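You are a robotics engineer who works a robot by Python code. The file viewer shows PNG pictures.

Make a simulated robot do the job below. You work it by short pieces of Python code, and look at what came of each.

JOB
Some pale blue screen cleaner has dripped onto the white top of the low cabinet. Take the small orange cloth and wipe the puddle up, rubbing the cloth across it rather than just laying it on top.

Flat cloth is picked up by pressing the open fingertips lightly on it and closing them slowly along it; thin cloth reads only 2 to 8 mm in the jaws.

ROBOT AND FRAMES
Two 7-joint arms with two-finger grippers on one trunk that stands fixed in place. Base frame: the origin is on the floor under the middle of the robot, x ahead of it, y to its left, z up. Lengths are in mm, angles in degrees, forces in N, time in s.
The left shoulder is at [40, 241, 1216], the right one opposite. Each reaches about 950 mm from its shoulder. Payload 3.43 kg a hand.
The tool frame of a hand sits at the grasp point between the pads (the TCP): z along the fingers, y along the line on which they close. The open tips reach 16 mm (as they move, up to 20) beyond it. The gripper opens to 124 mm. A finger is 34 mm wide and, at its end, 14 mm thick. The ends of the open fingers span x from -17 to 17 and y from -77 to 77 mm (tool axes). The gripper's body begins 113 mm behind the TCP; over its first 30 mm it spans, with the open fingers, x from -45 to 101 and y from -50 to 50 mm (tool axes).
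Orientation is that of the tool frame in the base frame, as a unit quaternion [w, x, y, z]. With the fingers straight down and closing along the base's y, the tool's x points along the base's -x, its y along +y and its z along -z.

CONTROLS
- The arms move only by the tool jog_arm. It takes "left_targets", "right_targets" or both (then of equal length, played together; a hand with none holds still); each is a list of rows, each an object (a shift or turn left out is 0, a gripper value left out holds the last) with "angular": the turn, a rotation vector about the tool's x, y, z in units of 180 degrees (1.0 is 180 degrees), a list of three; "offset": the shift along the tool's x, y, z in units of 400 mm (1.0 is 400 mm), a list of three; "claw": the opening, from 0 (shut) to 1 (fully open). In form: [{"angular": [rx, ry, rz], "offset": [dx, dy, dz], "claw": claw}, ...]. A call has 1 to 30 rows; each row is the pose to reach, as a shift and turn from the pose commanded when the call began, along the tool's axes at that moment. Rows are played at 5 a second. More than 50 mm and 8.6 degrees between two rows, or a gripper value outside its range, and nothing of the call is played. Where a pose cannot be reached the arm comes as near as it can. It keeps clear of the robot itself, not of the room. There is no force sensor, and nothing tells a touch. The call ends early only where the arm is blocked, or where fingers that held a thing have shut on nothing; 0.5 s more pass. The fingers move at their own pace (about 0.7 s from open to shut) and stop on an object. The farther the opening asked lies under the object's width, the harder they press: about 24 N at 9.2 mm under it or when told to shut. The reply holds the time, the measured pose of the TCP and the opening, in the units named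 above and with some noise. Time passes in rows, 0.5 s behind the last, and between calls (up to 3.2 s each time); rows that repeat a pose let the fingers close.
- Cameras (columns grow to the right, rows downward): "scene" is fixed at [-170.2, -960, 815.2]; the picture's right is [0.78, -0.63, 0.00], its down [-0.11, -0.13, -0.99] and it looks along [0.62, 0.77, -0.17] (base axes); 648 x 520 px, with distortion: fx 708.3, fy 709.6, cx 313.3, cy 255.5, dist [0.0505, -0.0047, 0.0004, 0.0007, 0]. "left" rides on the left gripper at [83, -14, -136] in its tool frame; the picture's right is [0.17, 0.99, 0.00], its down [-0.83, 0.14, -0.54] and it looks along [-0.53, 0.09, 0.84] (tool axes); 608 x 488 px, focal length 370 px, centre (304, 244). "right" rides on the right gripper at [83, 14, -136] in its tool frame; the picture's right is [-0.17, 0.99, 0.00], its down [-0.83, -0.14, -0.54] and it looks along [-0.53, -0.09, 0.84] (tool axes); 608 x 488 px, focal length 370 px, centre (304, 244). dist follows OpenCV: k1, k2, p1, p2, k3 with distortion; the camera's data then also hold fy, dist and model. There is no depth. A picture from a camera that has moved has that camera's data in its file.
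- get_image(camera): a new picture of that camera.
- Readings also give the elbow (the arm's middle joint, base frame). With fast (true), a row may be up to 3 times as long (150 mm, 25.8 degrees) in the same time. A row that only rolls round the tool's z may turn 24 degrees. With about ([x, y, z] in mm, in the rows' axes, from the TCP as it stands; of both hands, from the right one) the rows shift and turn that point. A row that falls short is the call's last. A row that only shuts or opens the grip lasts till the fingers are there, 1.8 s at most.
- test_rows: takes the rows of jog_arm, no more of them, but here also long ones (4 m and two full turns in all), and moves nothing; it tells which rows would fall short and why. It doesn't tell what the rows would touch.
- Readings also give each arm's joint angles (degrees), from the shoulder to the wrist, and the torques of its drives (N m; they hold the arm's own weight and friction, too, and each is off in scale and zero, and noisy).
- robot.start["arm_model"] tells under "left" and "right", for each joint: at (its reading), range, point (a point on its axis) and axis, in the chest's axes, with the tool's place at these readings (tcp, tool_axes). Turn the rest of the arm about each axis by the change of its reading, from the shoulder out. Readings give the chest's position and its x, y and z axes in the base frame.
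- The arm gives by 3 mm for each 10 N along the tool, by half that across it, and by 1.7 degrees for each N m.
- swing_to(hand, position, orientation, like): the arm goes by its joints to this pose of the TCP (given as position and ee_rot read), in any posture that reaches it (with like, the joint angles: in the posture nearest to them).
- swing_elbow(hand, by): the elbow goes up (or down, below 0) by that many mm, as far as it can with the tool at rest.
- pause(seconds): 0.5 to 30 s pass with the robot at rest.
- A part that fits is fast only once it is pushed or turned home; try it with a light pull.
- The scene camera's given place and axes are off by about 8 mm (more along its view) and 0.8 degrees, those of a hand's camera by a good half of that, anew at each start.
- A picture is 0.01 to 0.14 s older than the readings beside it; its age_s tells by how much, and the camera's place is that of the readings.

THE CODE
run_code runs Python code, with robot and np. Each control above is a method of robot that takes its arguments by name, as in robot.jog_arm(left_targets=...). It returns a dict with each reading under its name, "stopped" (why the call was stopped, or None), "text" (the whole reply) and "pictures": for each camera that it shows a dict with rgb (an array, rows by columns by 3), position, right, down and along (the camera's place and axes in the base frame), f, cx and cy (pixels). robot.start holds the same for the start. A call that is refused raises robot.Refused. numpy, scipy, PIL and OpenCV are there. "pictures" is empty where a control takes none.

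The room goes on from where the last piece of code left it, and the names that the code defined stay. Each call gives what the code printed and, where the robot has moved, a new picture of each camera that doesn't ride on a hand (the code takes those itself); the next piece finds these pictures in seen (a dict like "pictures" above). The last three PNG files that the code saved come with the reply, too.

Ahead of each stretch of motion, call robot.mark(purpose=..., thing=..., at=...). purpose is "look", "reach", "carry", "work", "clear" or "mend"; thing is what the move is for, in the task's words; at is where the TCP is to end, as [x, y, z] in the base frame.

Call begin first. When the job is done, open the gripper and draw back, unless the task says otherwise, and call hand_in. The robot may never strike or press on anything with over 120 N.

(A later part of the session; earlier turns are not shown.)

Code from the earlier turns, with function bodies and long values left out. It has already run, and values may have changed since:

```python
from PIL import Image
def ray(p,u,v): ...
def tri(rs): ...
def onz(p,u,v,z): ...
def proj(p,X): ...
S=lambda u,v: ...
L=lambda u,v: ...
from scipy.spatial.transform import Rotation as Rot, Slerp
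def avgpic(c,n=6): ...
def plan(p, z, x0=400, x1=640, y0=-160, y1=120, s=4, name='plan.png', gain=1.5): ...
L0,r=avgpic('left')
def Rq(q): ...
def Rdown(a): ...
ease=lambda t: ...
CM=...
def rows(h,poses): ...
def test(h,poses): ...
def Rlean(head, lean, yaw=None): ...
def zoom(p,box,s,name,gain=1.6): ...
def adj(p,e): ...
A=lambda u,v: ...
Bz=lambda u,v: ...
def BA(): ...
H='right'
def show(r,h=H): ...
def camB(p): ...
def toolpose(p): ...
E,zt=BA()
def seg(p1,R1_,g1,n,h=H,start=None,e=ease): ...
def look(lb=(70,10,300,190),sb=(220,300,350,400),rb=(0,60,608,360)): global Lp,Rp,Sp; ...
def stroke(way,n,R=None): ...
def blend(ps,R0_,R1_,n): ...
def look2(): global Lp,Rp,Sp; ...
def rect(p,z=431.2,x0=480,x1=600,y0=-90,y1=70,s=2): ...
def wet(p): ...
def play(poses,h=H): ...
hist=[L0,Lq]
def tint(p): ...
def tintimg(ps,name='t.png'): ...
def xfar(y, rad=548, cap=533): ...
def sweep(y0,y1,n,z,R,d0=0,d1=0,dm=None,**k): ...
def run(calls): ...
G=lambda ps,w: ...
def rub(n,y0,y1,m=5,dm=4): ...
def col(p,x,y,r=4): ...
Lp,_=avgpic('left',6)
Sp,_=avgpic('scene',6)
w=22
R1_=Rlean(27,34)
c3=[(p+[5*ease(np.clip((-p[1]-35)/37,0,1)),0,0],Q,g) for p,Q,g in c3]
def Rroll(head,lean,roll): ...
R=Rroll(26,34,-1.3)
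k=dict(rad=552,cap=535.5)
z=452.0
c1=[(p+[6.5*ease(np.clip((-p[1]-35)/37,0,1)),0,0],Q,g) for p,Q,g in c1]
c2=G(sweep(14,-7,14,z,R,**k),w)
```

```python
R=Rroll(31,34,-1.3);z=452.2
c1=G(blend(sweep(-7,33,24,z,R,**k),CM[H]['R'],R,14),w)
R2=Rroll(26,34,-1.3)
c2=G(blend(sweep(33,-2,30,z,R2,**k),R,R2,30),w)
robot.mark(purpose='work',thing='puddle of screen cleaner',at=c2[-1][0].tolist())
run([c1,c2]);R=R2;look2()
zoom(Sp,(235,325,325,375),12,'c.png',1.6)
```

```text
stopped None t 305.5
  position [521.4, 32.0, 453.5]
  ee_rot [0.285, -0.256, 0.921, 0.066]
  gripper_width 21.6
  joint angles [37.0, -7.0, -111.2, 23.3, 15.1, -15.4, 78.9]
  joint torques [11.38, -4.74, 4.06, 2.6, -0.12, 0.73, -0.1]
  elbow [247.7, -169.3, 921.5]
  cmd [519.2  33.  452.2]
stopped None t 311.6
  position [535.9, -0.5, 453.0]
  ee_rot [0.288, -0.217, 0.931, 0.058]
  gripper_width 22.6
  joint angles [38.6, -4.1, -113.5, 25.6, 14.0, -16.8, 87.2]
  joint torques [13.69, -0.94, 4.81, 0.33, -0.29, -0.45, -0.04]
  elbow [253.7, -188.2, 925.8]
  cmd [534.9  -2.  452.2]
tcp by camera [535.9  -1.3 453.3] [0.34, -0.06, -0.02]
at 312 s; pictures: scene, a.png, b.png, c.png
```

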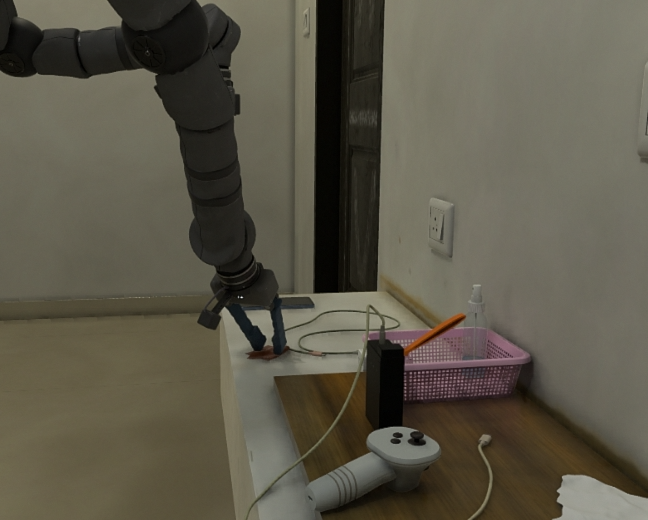

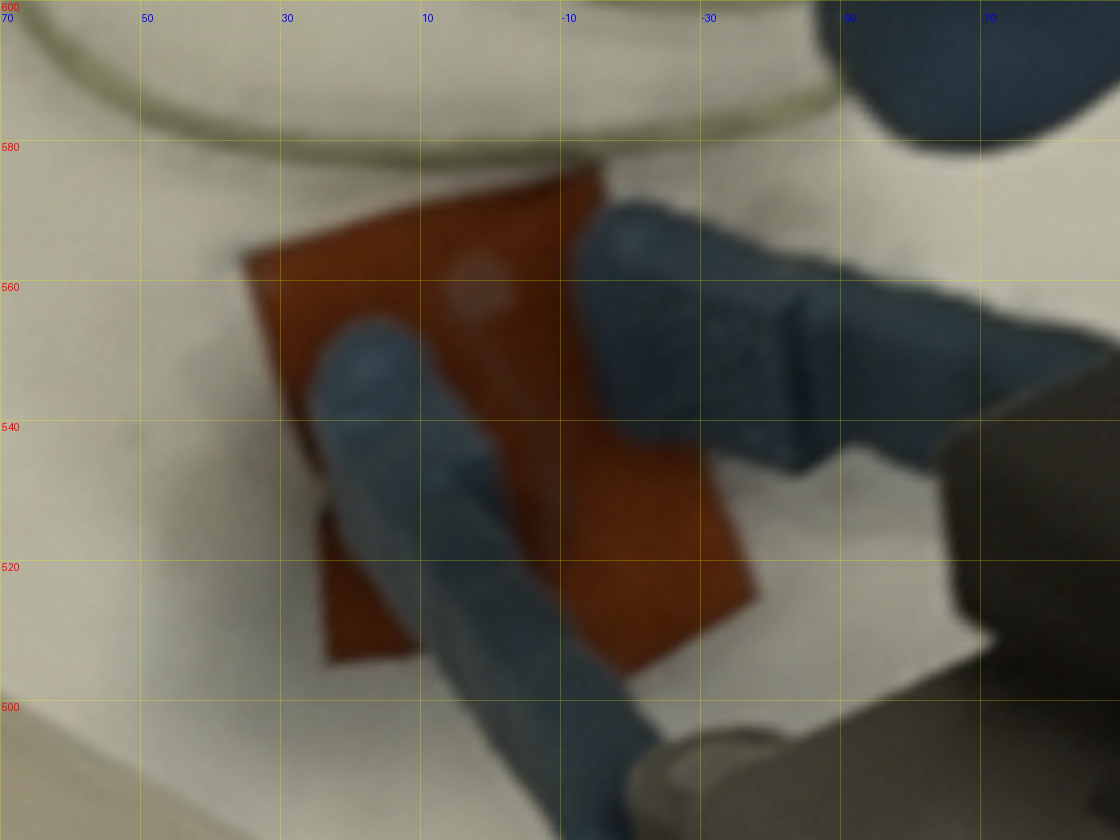

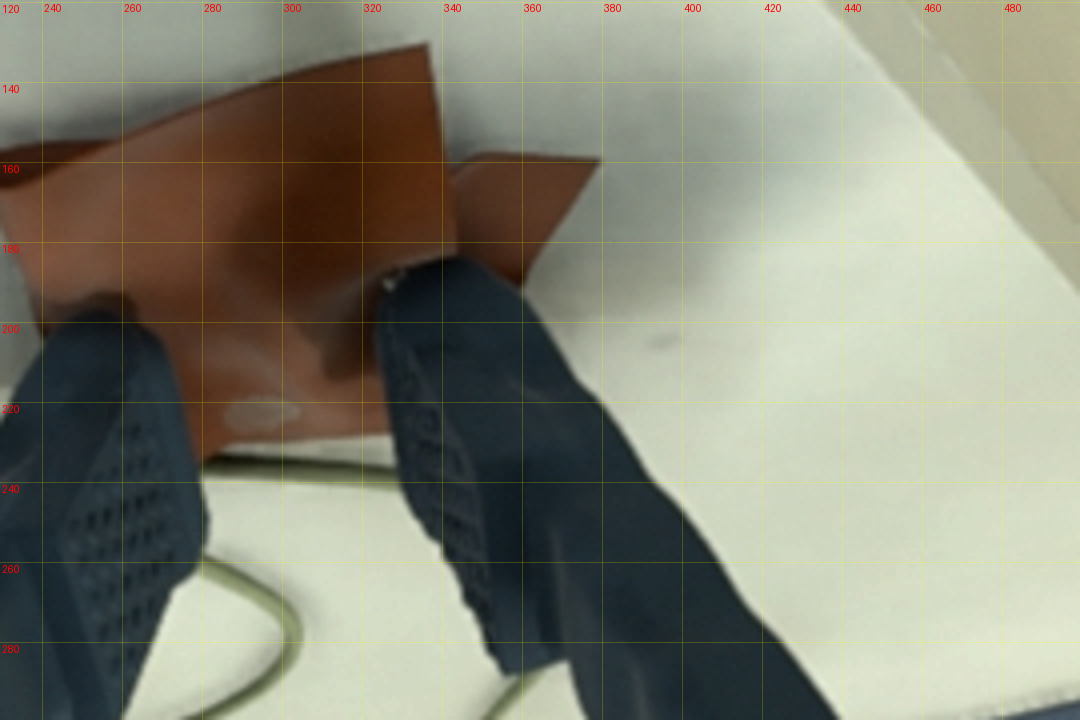

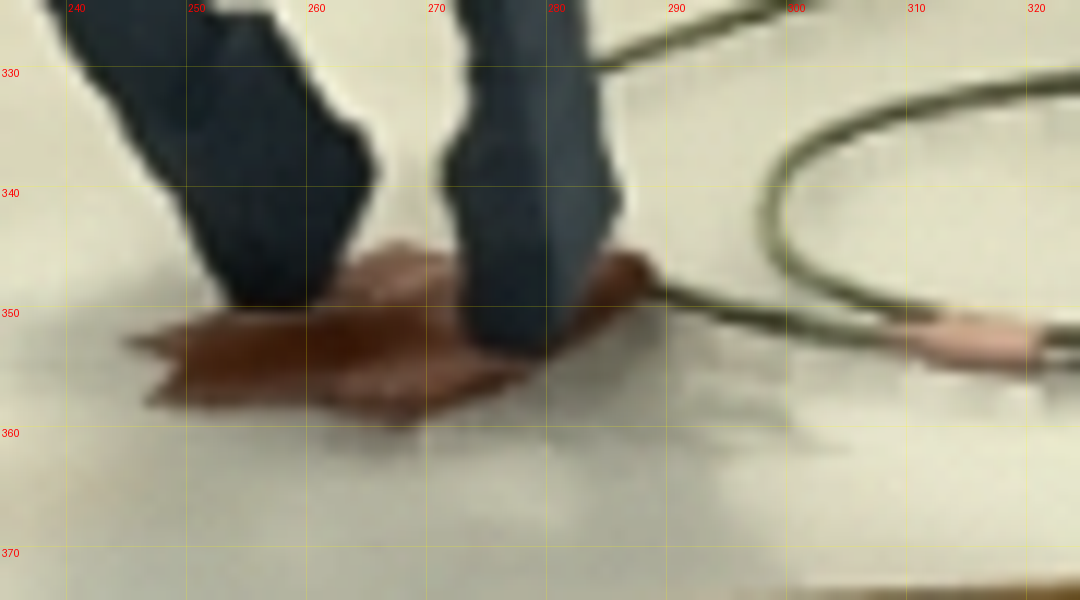

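```python
p1=CM[H]['p']+[0,1,3.3]
robot.mark(purpose='work',thing='puddle of screen cleaner',at=p1.tolist())
run([G(seg(p1,R,0,2),w)])
Ra1,_=avgpic('right',2)
robot.pause(seconds=25)
look2()
zoom(Ra1,(230,120,500,300),4,'c.png',1.7)
```

```text
stopped None t 312.4
  position [536.6, -1.8, 454.8]
  ee_rot [0.288, -0.217, 0.931, 0.056]
  gripper_width 22.6
  joint angles [38.8, -3.6, -113.4, 26.7, 14.1, -17.6, 87.3]
  joint torques [15.71, -3.32, 5.27, 1.81, -0.22, -0.01, -0.08]
  elbow [257.0, -187.3, 924.8]
  cmd [534.9  -1.  455.5]
tcp by camera [534.3  -2.1 455.6] [0.1, 0.02, -0.05]
at 337 s; pictures: scene, a.png, b.png, c.png
```

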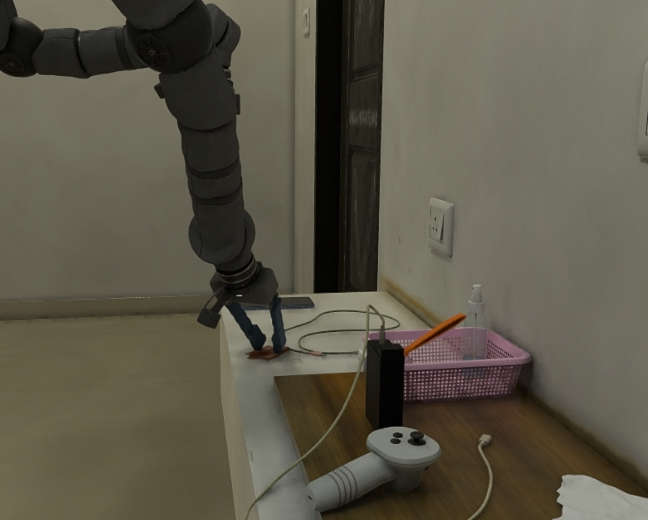

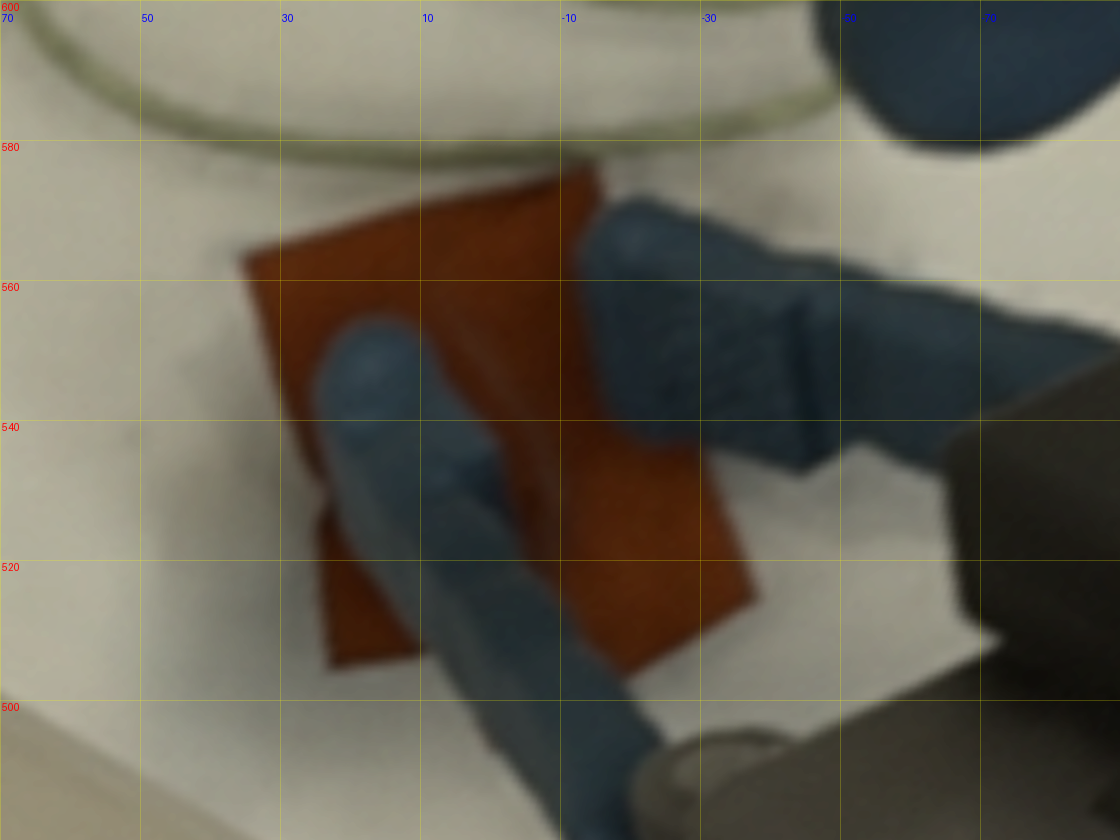

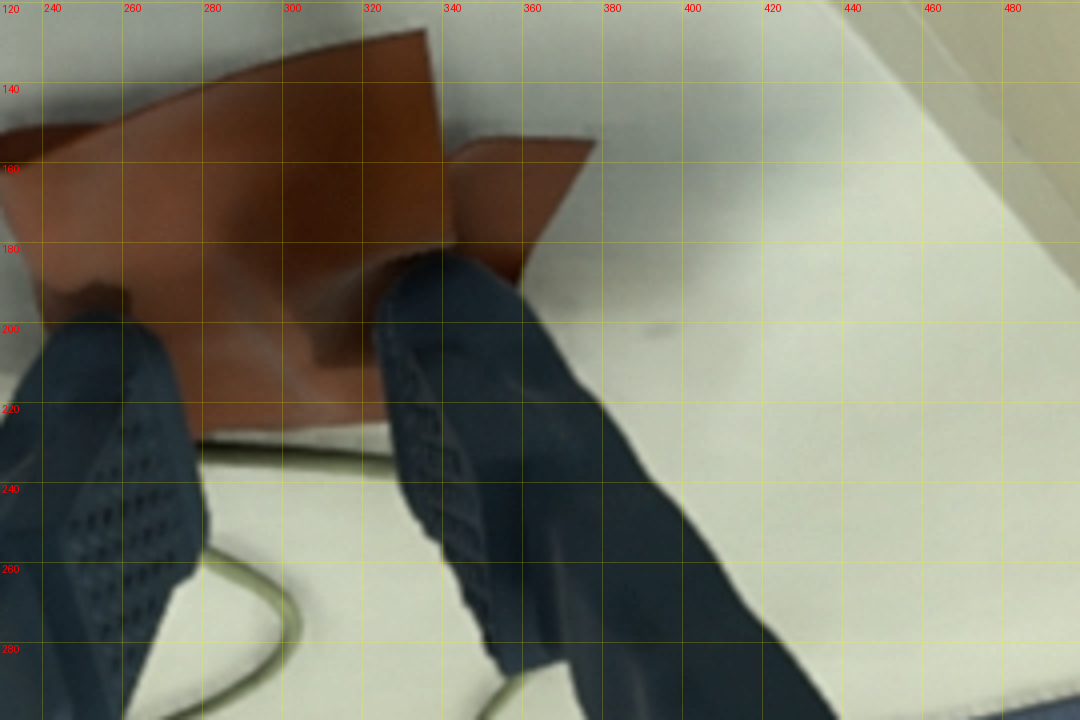

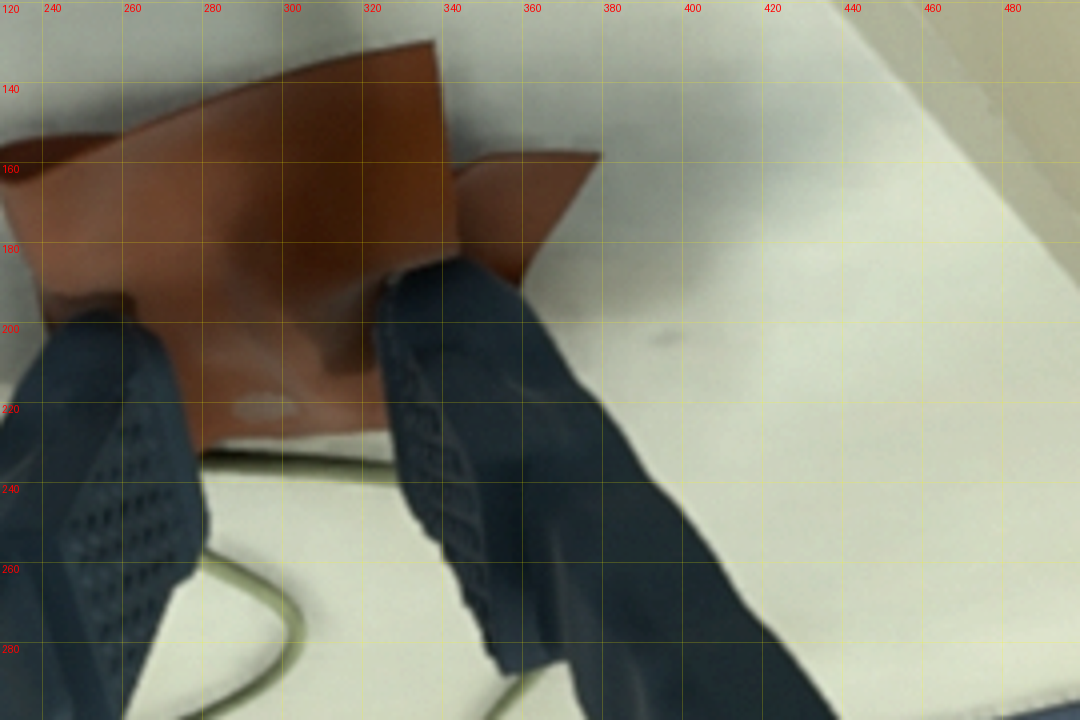

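```python
z=452.5
c1=G([(np.array([535,-2,z+.8]),R,0),(np.array([535,-2,z]),R,0)]+sweep(-2,-68,28,z,R,rad=552,cap=536),w)
c1=[(p+[3*ease(np.clip((-p[1]-30)/38,0,1)),0,0],Q,g) for p,Q,g in c1]
robot.mark(purpose='work',thing='puddle of screen cleaner',at=c1[-1][0].tolist())
run([c1]);look2();wet(Lp);hist.append(Lp)
```

```text
stopped None t 343.7
  position [540.5, -67.0, 452.3]
  ee_rot [0.287, -0.217, 0.931, 0.059]
  gripper_width 22.6
  joint angles [39.3, 6.6, -108.5, 36.4, 7.6, -17.2, 88.0]
  joint torques [14.19, 1.78, 5.29, 0.93, -0.17, -0.39, -0.17]
  elbow [265.3, -253.2, 922.5]
  cmd [539.  -68.  452.5]
tcp by camera [539.4 -68.  452.8] [0.43, 0.14, 0.03]
area 152.0 tint 0.104
at 344 s; pictures: scene, a.png, b.png, c.png
```

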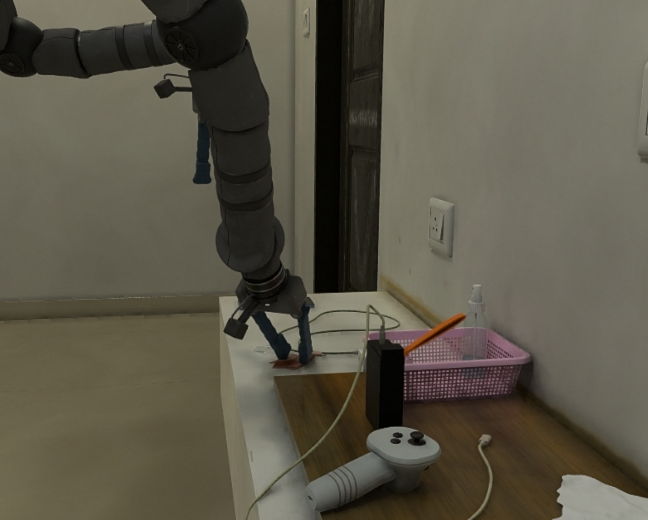

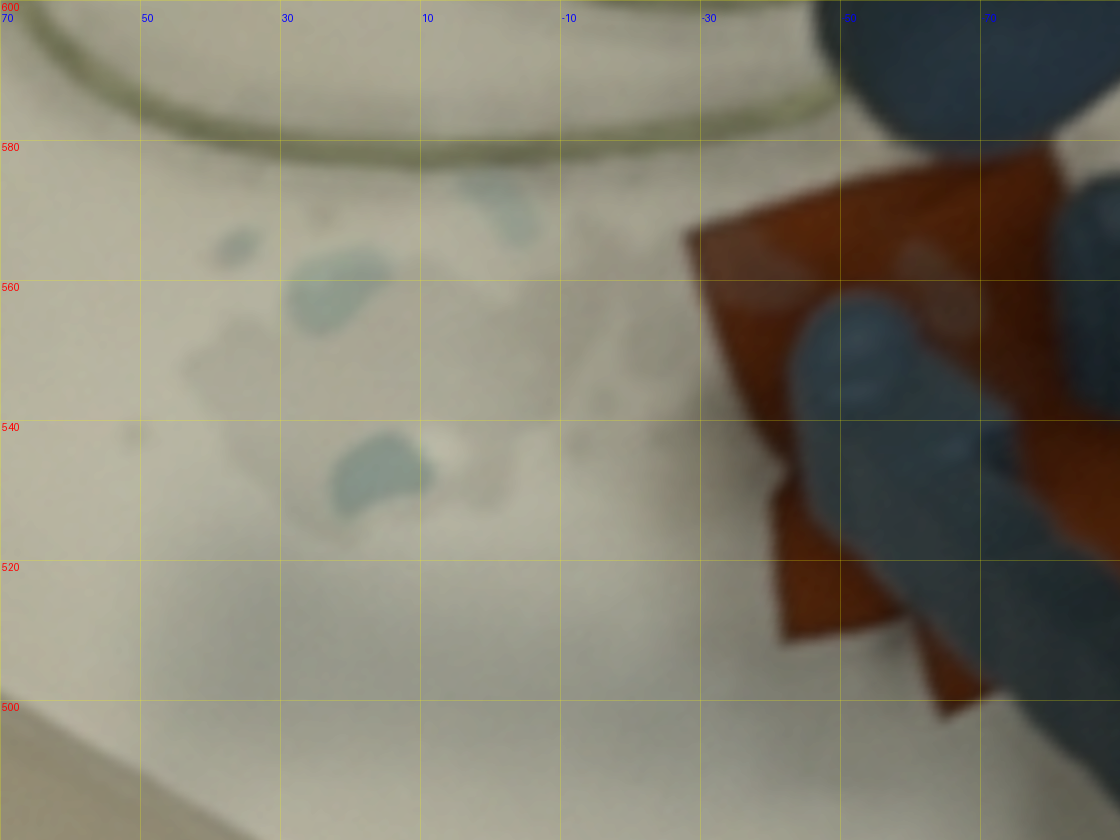

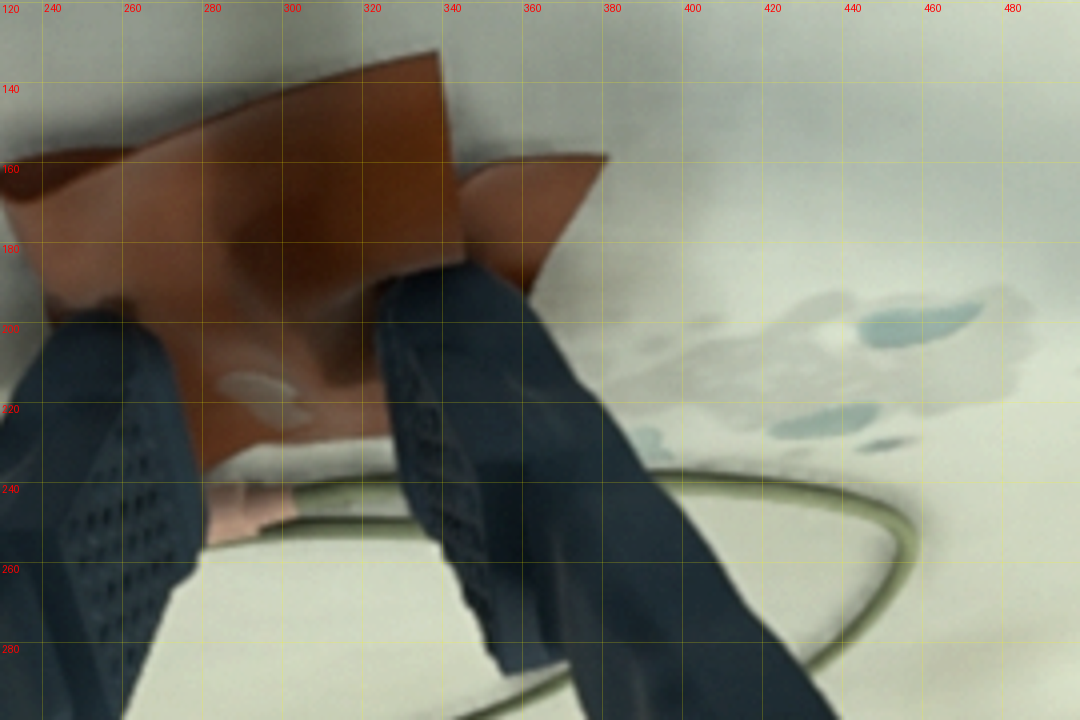

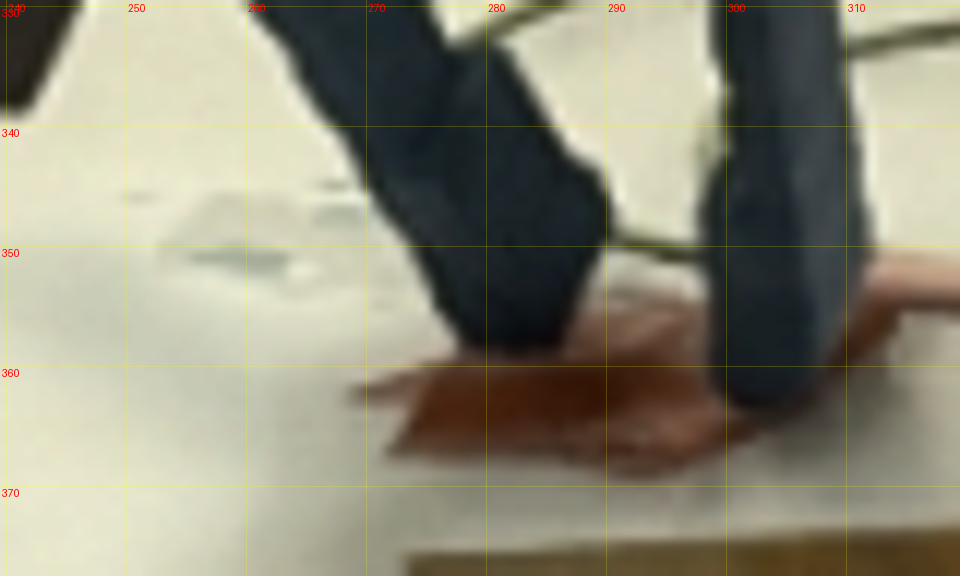

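```python
def crop(p):
    im,X,Y=rect(adj(p,E[1]),x0=515,x1=585,y0=-85,y1=55,s=4);return np.clip(im*1.9,0,255).astype(np.uint8)
ims=[crop(Lp)]
for s in [2,3,4,6,10]:
    robot.pause(seconds=s);p,_=avgpic('left',3);ims.append(crop(p));wet(p)
Image.fromarray(np.vstack([np.hstack(ims[i:i+2]) for i in (0,2,4)])).save('a.png')
```

```text
area 155.5 tint 0.103
area 148.75 tint 0.103
area 162.25 tint 0.102
area 213.25 tint 0.099
area 224.5 tint 0.098
at 369 s; pictures: scene, a.png
```

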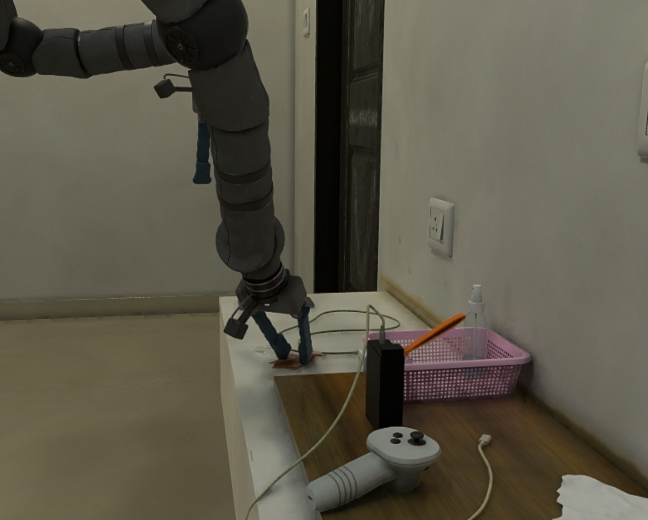

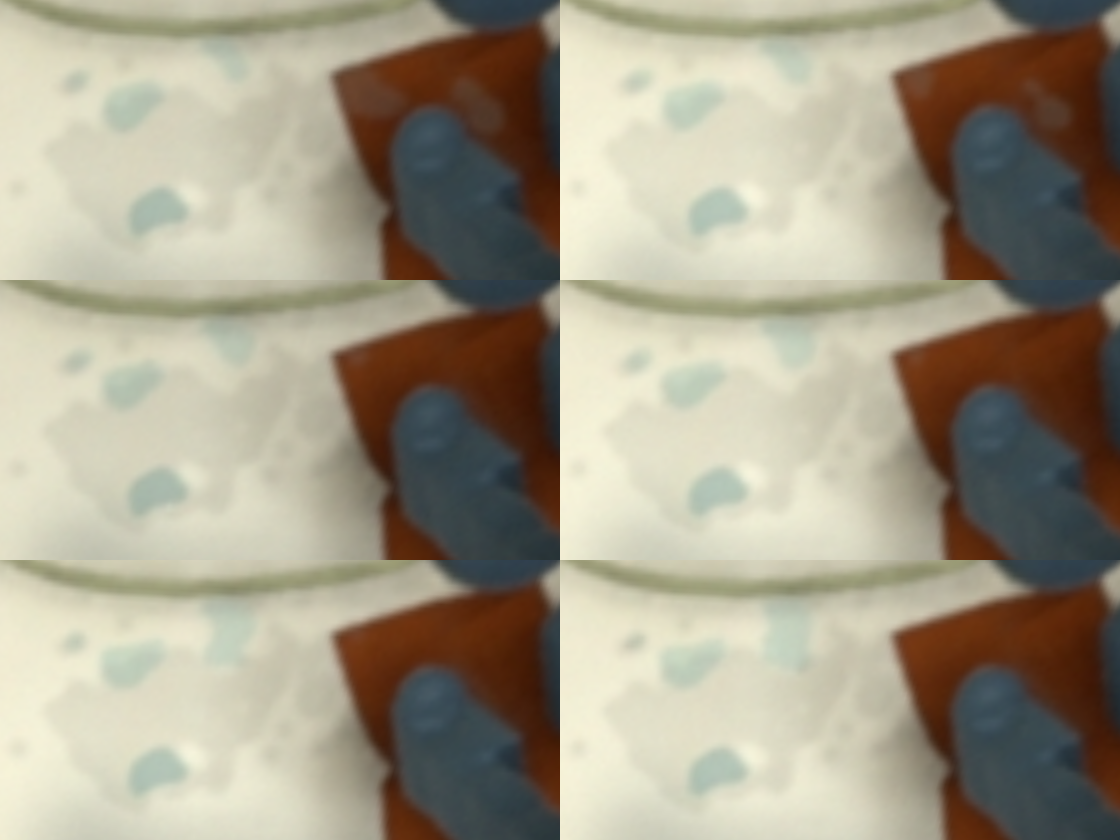

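```python
Lq,_=avgpic('left',12)
def chroma(p,x,y,r=2.5):
    c=col(p,x,y,r);return float(np.log((c[1]+c[2])/2/c[0])),float(c[0])
def rel(p,xy,refs):
    a=chroma(p,*xy);b=np.mean([chroma(p,*q) for q in refs],0);return round(a[0]-b[0],3),round(a[1]/b[1],3)
print('start',rel(L0,(548,10),[(548,45),(512,0),(565,-22)]))
print('t65',rel(hist[1],(557,21),[(557,42),(548,8),(572,28)]))
print('t128',rel(hist[4],(557,21),[(557,42),(532,20),(572,28)]))
for xy,refs in [((532,16),[(520,12),(530,40)]),((559,23),[(570,30),(557,45)]),((569,-2),[(570,11),(572,-13)]),((546,25),[(557,45),(530,42)])]:
    print(xy,rel(Lq,xy,refs))
tintimg([L0,Lq])
im,X,Y=rect(adj(Lq,E[1]),x0=505,x1=595,y0=-60,y1=65,s=9)
Image.fromarray(np.clip((im-70)*4,0,255).astype(np.uint8)).save('a.png')
Rq_,_=avgpic('right',8);zoom(Rq_,(350,170,520,260),7,'b.png',1.6)
```

```text
start (np.float64(0.179), np.float64(0.727))
t65 (np.float64(0.13), np.float64(0.8))
t128 (np.float64(0.127), np.float64(0.813))
(532, 16) (np.float64(0.111), np.float64(0.778))
(559, 23) (np.float64(0.094), np.float64(0.826))
(569, -2) (np.float64(0.09), np.float64(0.907))
(546, 25) (np.float64(-0.006), np.float64(0.949))
at 369 s; pictures: t.png, a.png, b.png
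```

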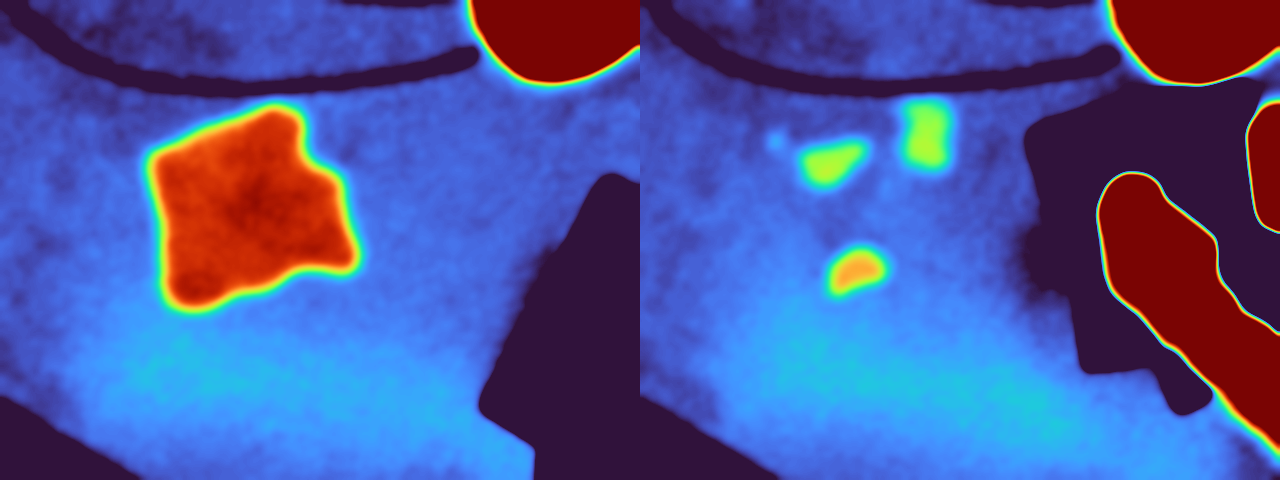

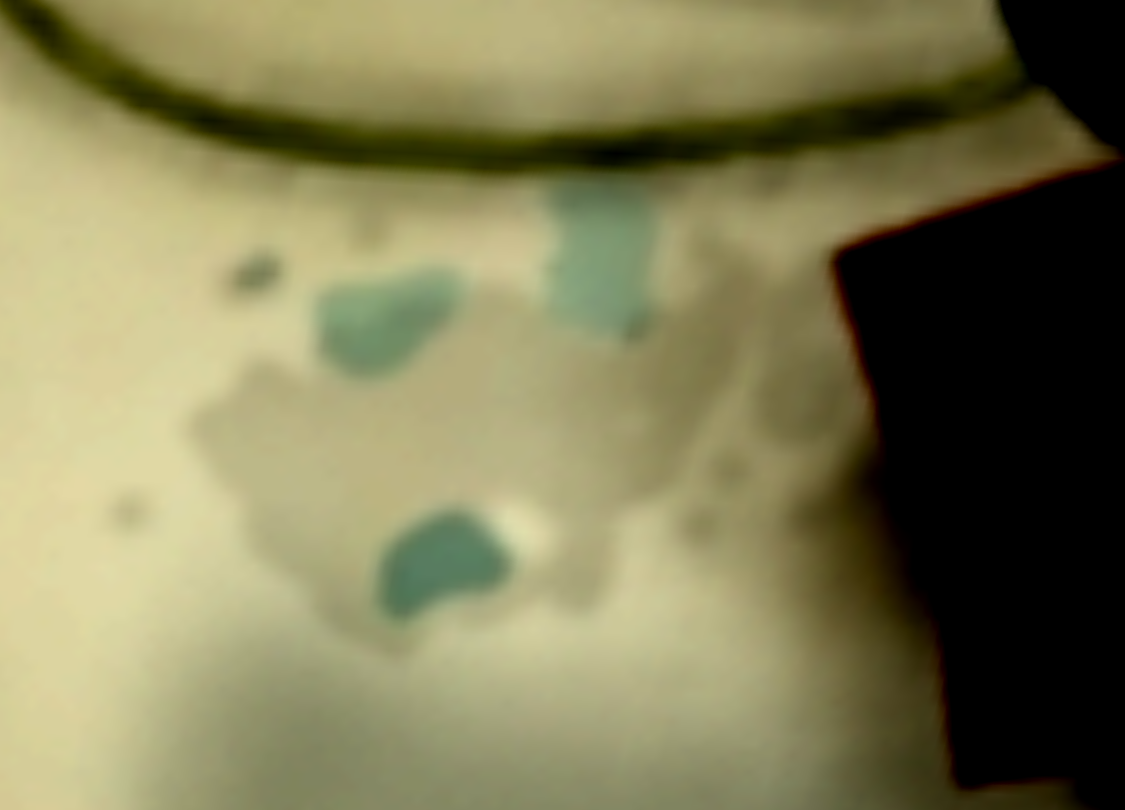

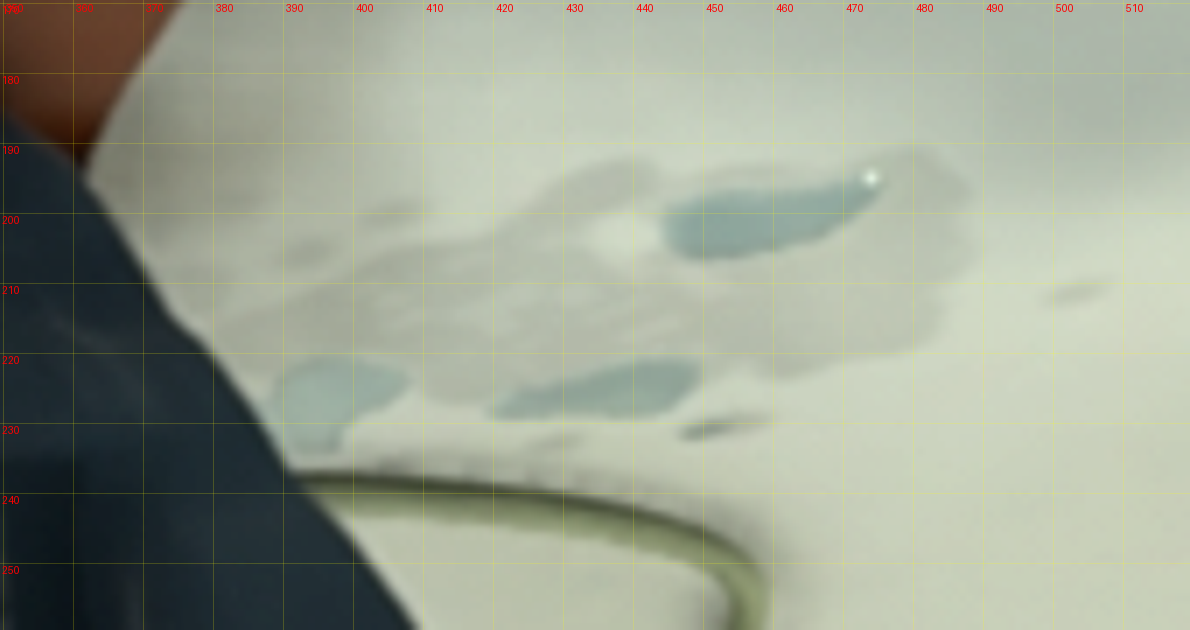

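```python
z=452.5;R=Rroll(26,34,-1.3);Rb=Rroll(31,34,-1.3);Rc=Rroll(12,34,-1.3);k=dict(rad=552.5,cap=536)
cA=G(stroke([CM[H]['p'],[522,-40,z],[512,-12,z],[511,6,z]],28,R),w)
robot.mark(purpose='work',thing='puddle of screen cleaner',at=cA[-1][0].tolist())
ims=[]
def snap():
    p,_=avgpic('left',2);im,X,Y=rect(adj(p,E[1]),x0=490,x1=585,y0=-75,y1=70,s=4);ims.append(np.clip(im*1.8,0,255).astype(np.uint8))
if run([cA]):
    snap();robot.pause(seconds=6);snap()
    cB=G(blend(stroke([CM[H]['p'],[511,20,z],[xfar(34,**k),34,z]],15,Rb),R,Rb,15),w)
    cB2=G(blend(sweep(34,2,30,z,R,**k),Rb,R,30),w)
    robot.mark(purpose='work',thing='puddle of screen cleaner',at=cB2[-1][0].tolist())
    if run([cB,cB2]):
        snap();robot.pause(seconds=6);snap()
        Image.fromarray(np.vstack([np.hstack(ims[i:i+2]) for i in (0,2)])).save('a.png')
```

```text
stopped None t 375.2
  position [512.9, 4.9, 453.2]
  ee_rot [0.288, -0.217, 0.931, 0.057]
  gripper_width 22.0
  joint angles [37.3, -0.2, -108.4, 35.3, 9.2, -24.4, 90.0]
  joint torques [12.92, -3.11, 5.07, 3.45, -0.17, 0.48, -0.03]
  elbow [254.0, -208.2, 913.5]
  cmd [511.    6.  452.5]
stopped None t 384.8
  position [519.3, 33.6, 453.2]
  ee_rot [0.284, -0.256, 0.921, 0.07]
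  gripper_width 21.6
  joint angles [37.4, -7.3, -113.6, 23.1, 15.6, -14.7, 80.5]
  joint torques [12.41, -3.71, 4.3, 1.86, -0.16, 0.31, -0.06]
  elbow [248.8, -169.3, 922.2]
  cmd [519.2  34.  452.5]
stopped None t 391.3
  position [536.3, 3.4, 453.8]
  ee_rot [0.287, -0.217, 0.931, 0.055]
  gripper_width 22.2
  joint angles [37.6, -4.9, -109.9, 24.2, 14.7, -16.9, 82.7]
  joint torques [13.29, -1.43, 4.71, 1.77, -0.31, -0.32, -0.02]
  elbow [251.0, -180.4, 920.9]
  cmd [534.7   2.  452.5]
at 397 s; pictures: scene, a.png
```

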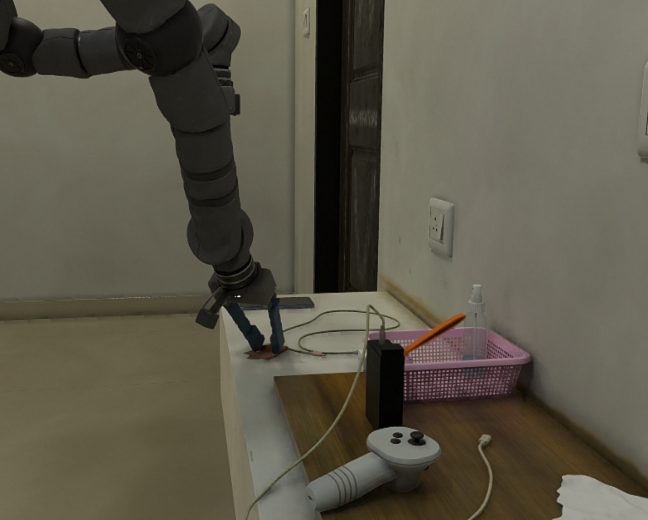

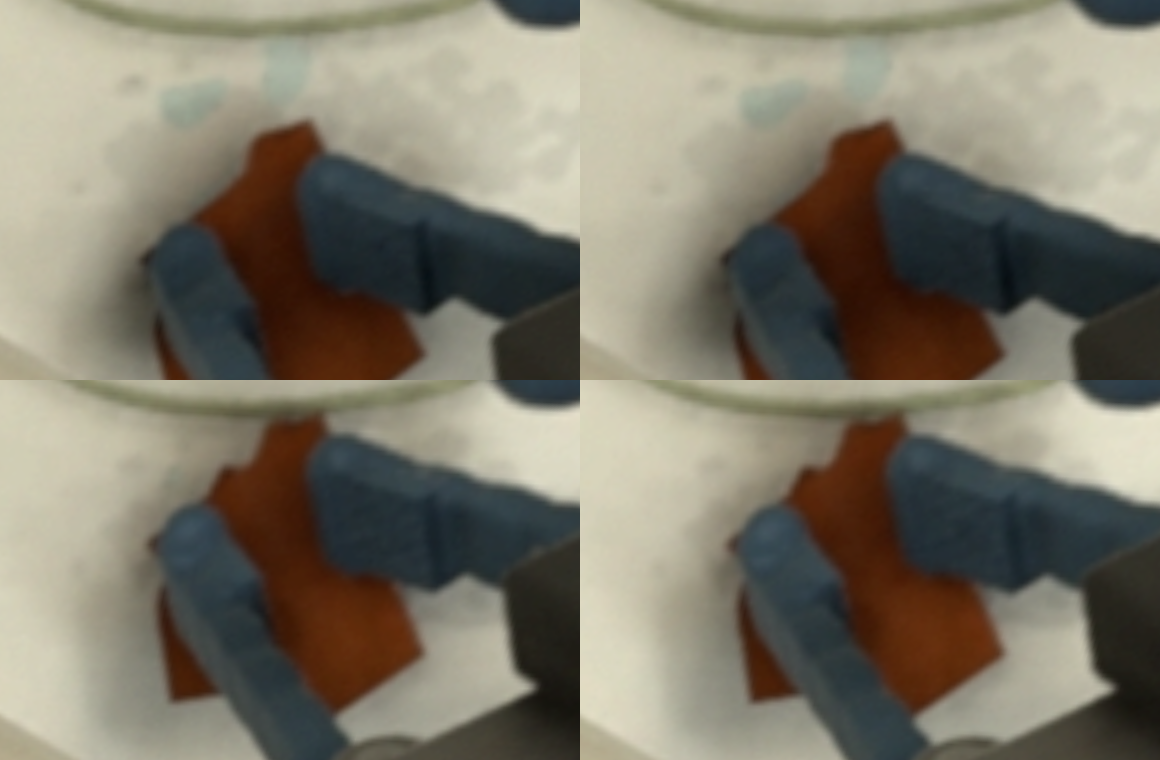

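```python
Rc=Rroll(18,34,-1.3);k=dict(rad=553,cap=538.5)
cC=G(blend(sweep(2,-10,16,z,Rc,**k),R,Rc,16),w)
robot.mark(purpose='work',thing='puddle of screen cleaner',at=cC[-1][0].tolist())
ims=[]
if run([cC]):
    snap();robot.pause(seconds=6);snap()
    cD=G(blend(stroke([CM[H]['p'],[538.5,-35,z],[533,-72,z]],30,Rc),Rc,Rroll(14,34,-1.3),30),w)
    robot.mark(purpose='work',thing='puddle of screen cleaner',at=cD[-1][0].tolist())
    run([cD])
look2();wet(Lp);hist.append(Lp)
Image.fromarray(np.hstack(ims)).save('c.png')
```

```text
stopped None t 400.8
  position [539.4, -8.4, 454.3]
  ee_rot [0.289, -0.153, 0.944, 0.038]
  gripper_width 22.2
  joint angles [36.4, -4.9, -104.6, 24.5, 12.6, -22.6, 88.7]
  joint torques [13.74, -2.58, 4.61, 1.48, -0.16, -0.24, -0.11]
  elbow [246.5, -180.3, 920.0]
  cmd [538.2 -10.  452.5]
stopped None t 412.8
  position [534.3, -70.5, 453.3]
  ee_rot [0.292, -0.119, 0.949, 0.028]
  gripper_width 22.2
  joint angles [37.4, 6.1, -104.4, 39.1, 8.8, -29.3, 98.4]
  joint torques [14.25, 0.9, 5.52, 2.09, -0.17, -0.13, -0.06]
  elbow [259.0, -248.3, 919.3]
  cmd [533.  -72.  452.5]
tcp by camera [534.2 -70.7 453.5] [0.26, -0.02, 0.15]
area 92.25 tint 0.098
at 413 s; pictures: scene, a.png, b.png, c.png
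```

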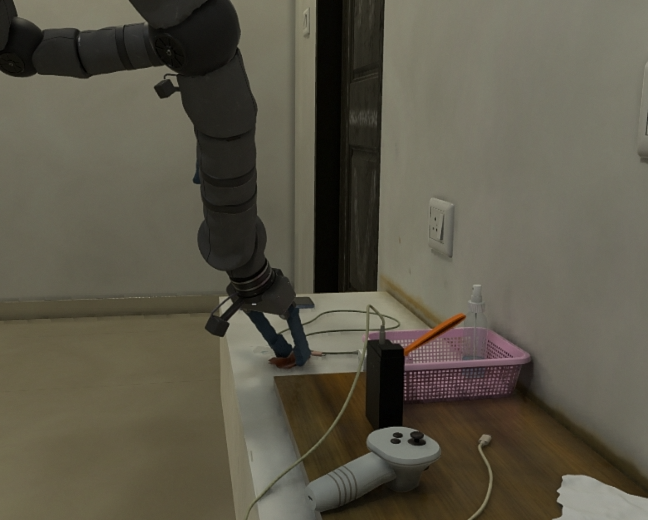

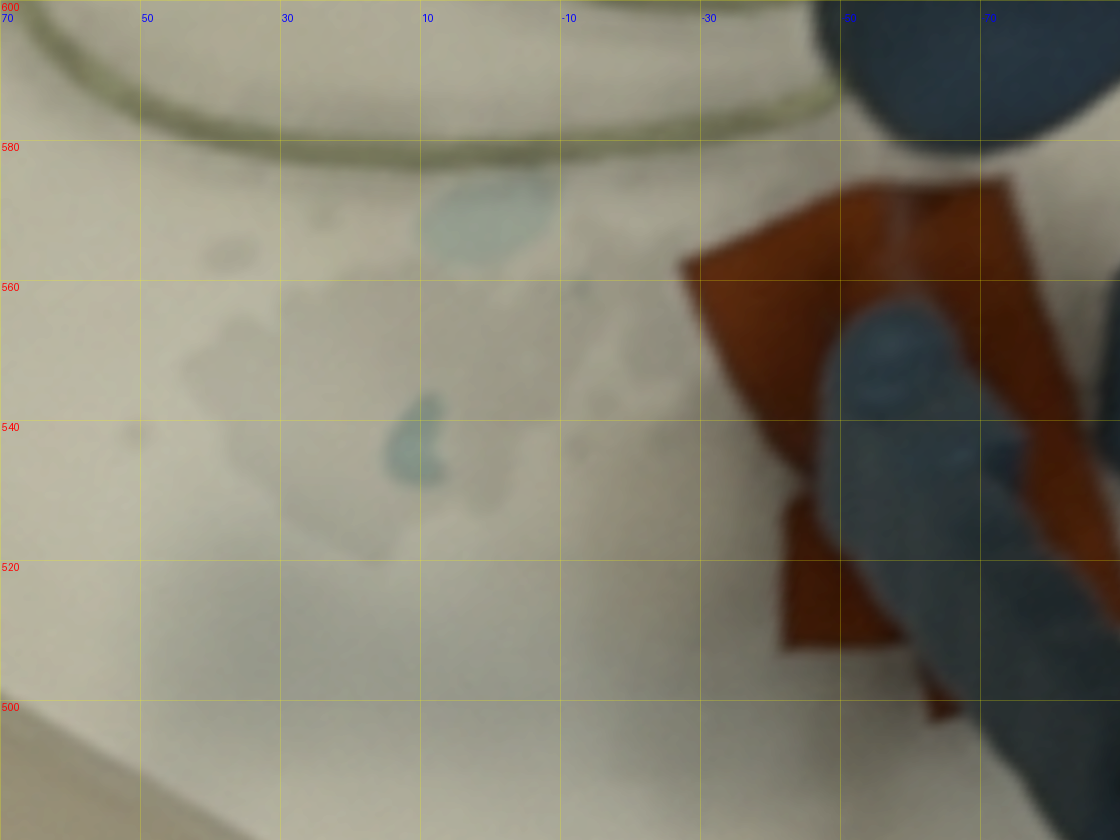

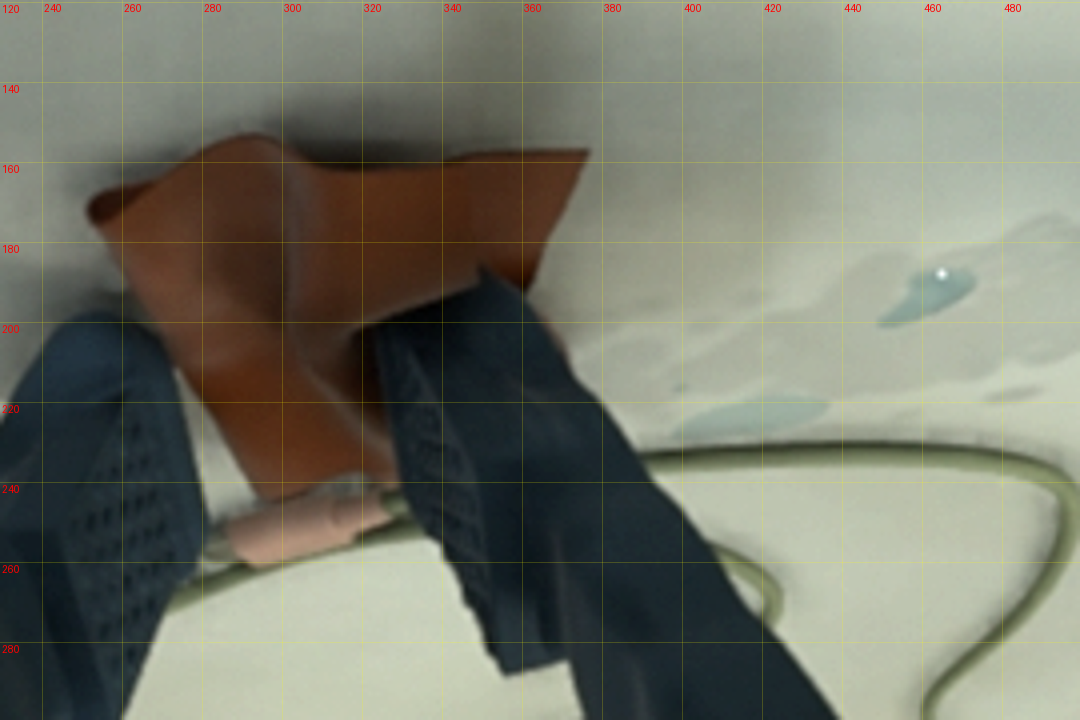

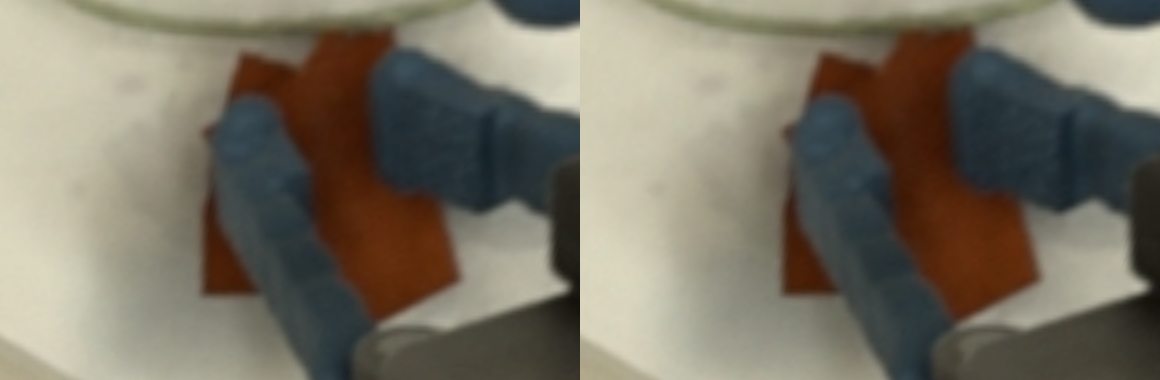

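```python
Lq,_=avgpic('left',8)
print(rel(Lq,(569,1),[(571,17),(572,-15)]),rel(Lq,(536,12),[(536,25),(548,15)]))
w=18;z=452.1;Rs=Rlean(40,34);p0=CM[H]['p'].copy();p1=np.array([533,-61,z]);R0_=CM[H]['R']
sl=Slerp([0,1],Rot.concatenate([R0_,Rs]));N=12;ps=[]
for i in range(1,N+1):
    t=ease(np.clip((i-1.5)/(N-4),0,1))
    ps.append((p0+(p1-p0)*t+[0,0,19*np.sin(np.pi*i/N)],sl(t),(22 if i<4 else w)/124))
robot.mark(purpose='mend',thing='small orange cloth',at=p1.tolist())
run([ps]);look2()
```

```text
(np.float64(0.089), np.float64(0.913)) (np.float64(0.123), np.float64(0.798))
stopped None t 415.7
  position [533.0, -63.2, 453.5]
  ee_rot [0.276, -0.328, 0.898, 0.099]
  gripper_width 18.5
  joint angles [42.0, 6.7, -116.8, 33.6, 4.3, -2.9, 81.0]
  joint torques [15.42, 0.65, 5.39, 1.21, -0.04, 0.1, 0.08]
  elbow [273.3, -256.3, 931.1]
  cmd [533.  -61.  452.1]
tcp by camera [534.1 -61.7 452.8] [-0.11, -0.18, -0.01]
at 416 s; pictures: scene, a.png, b.png, c.png
```

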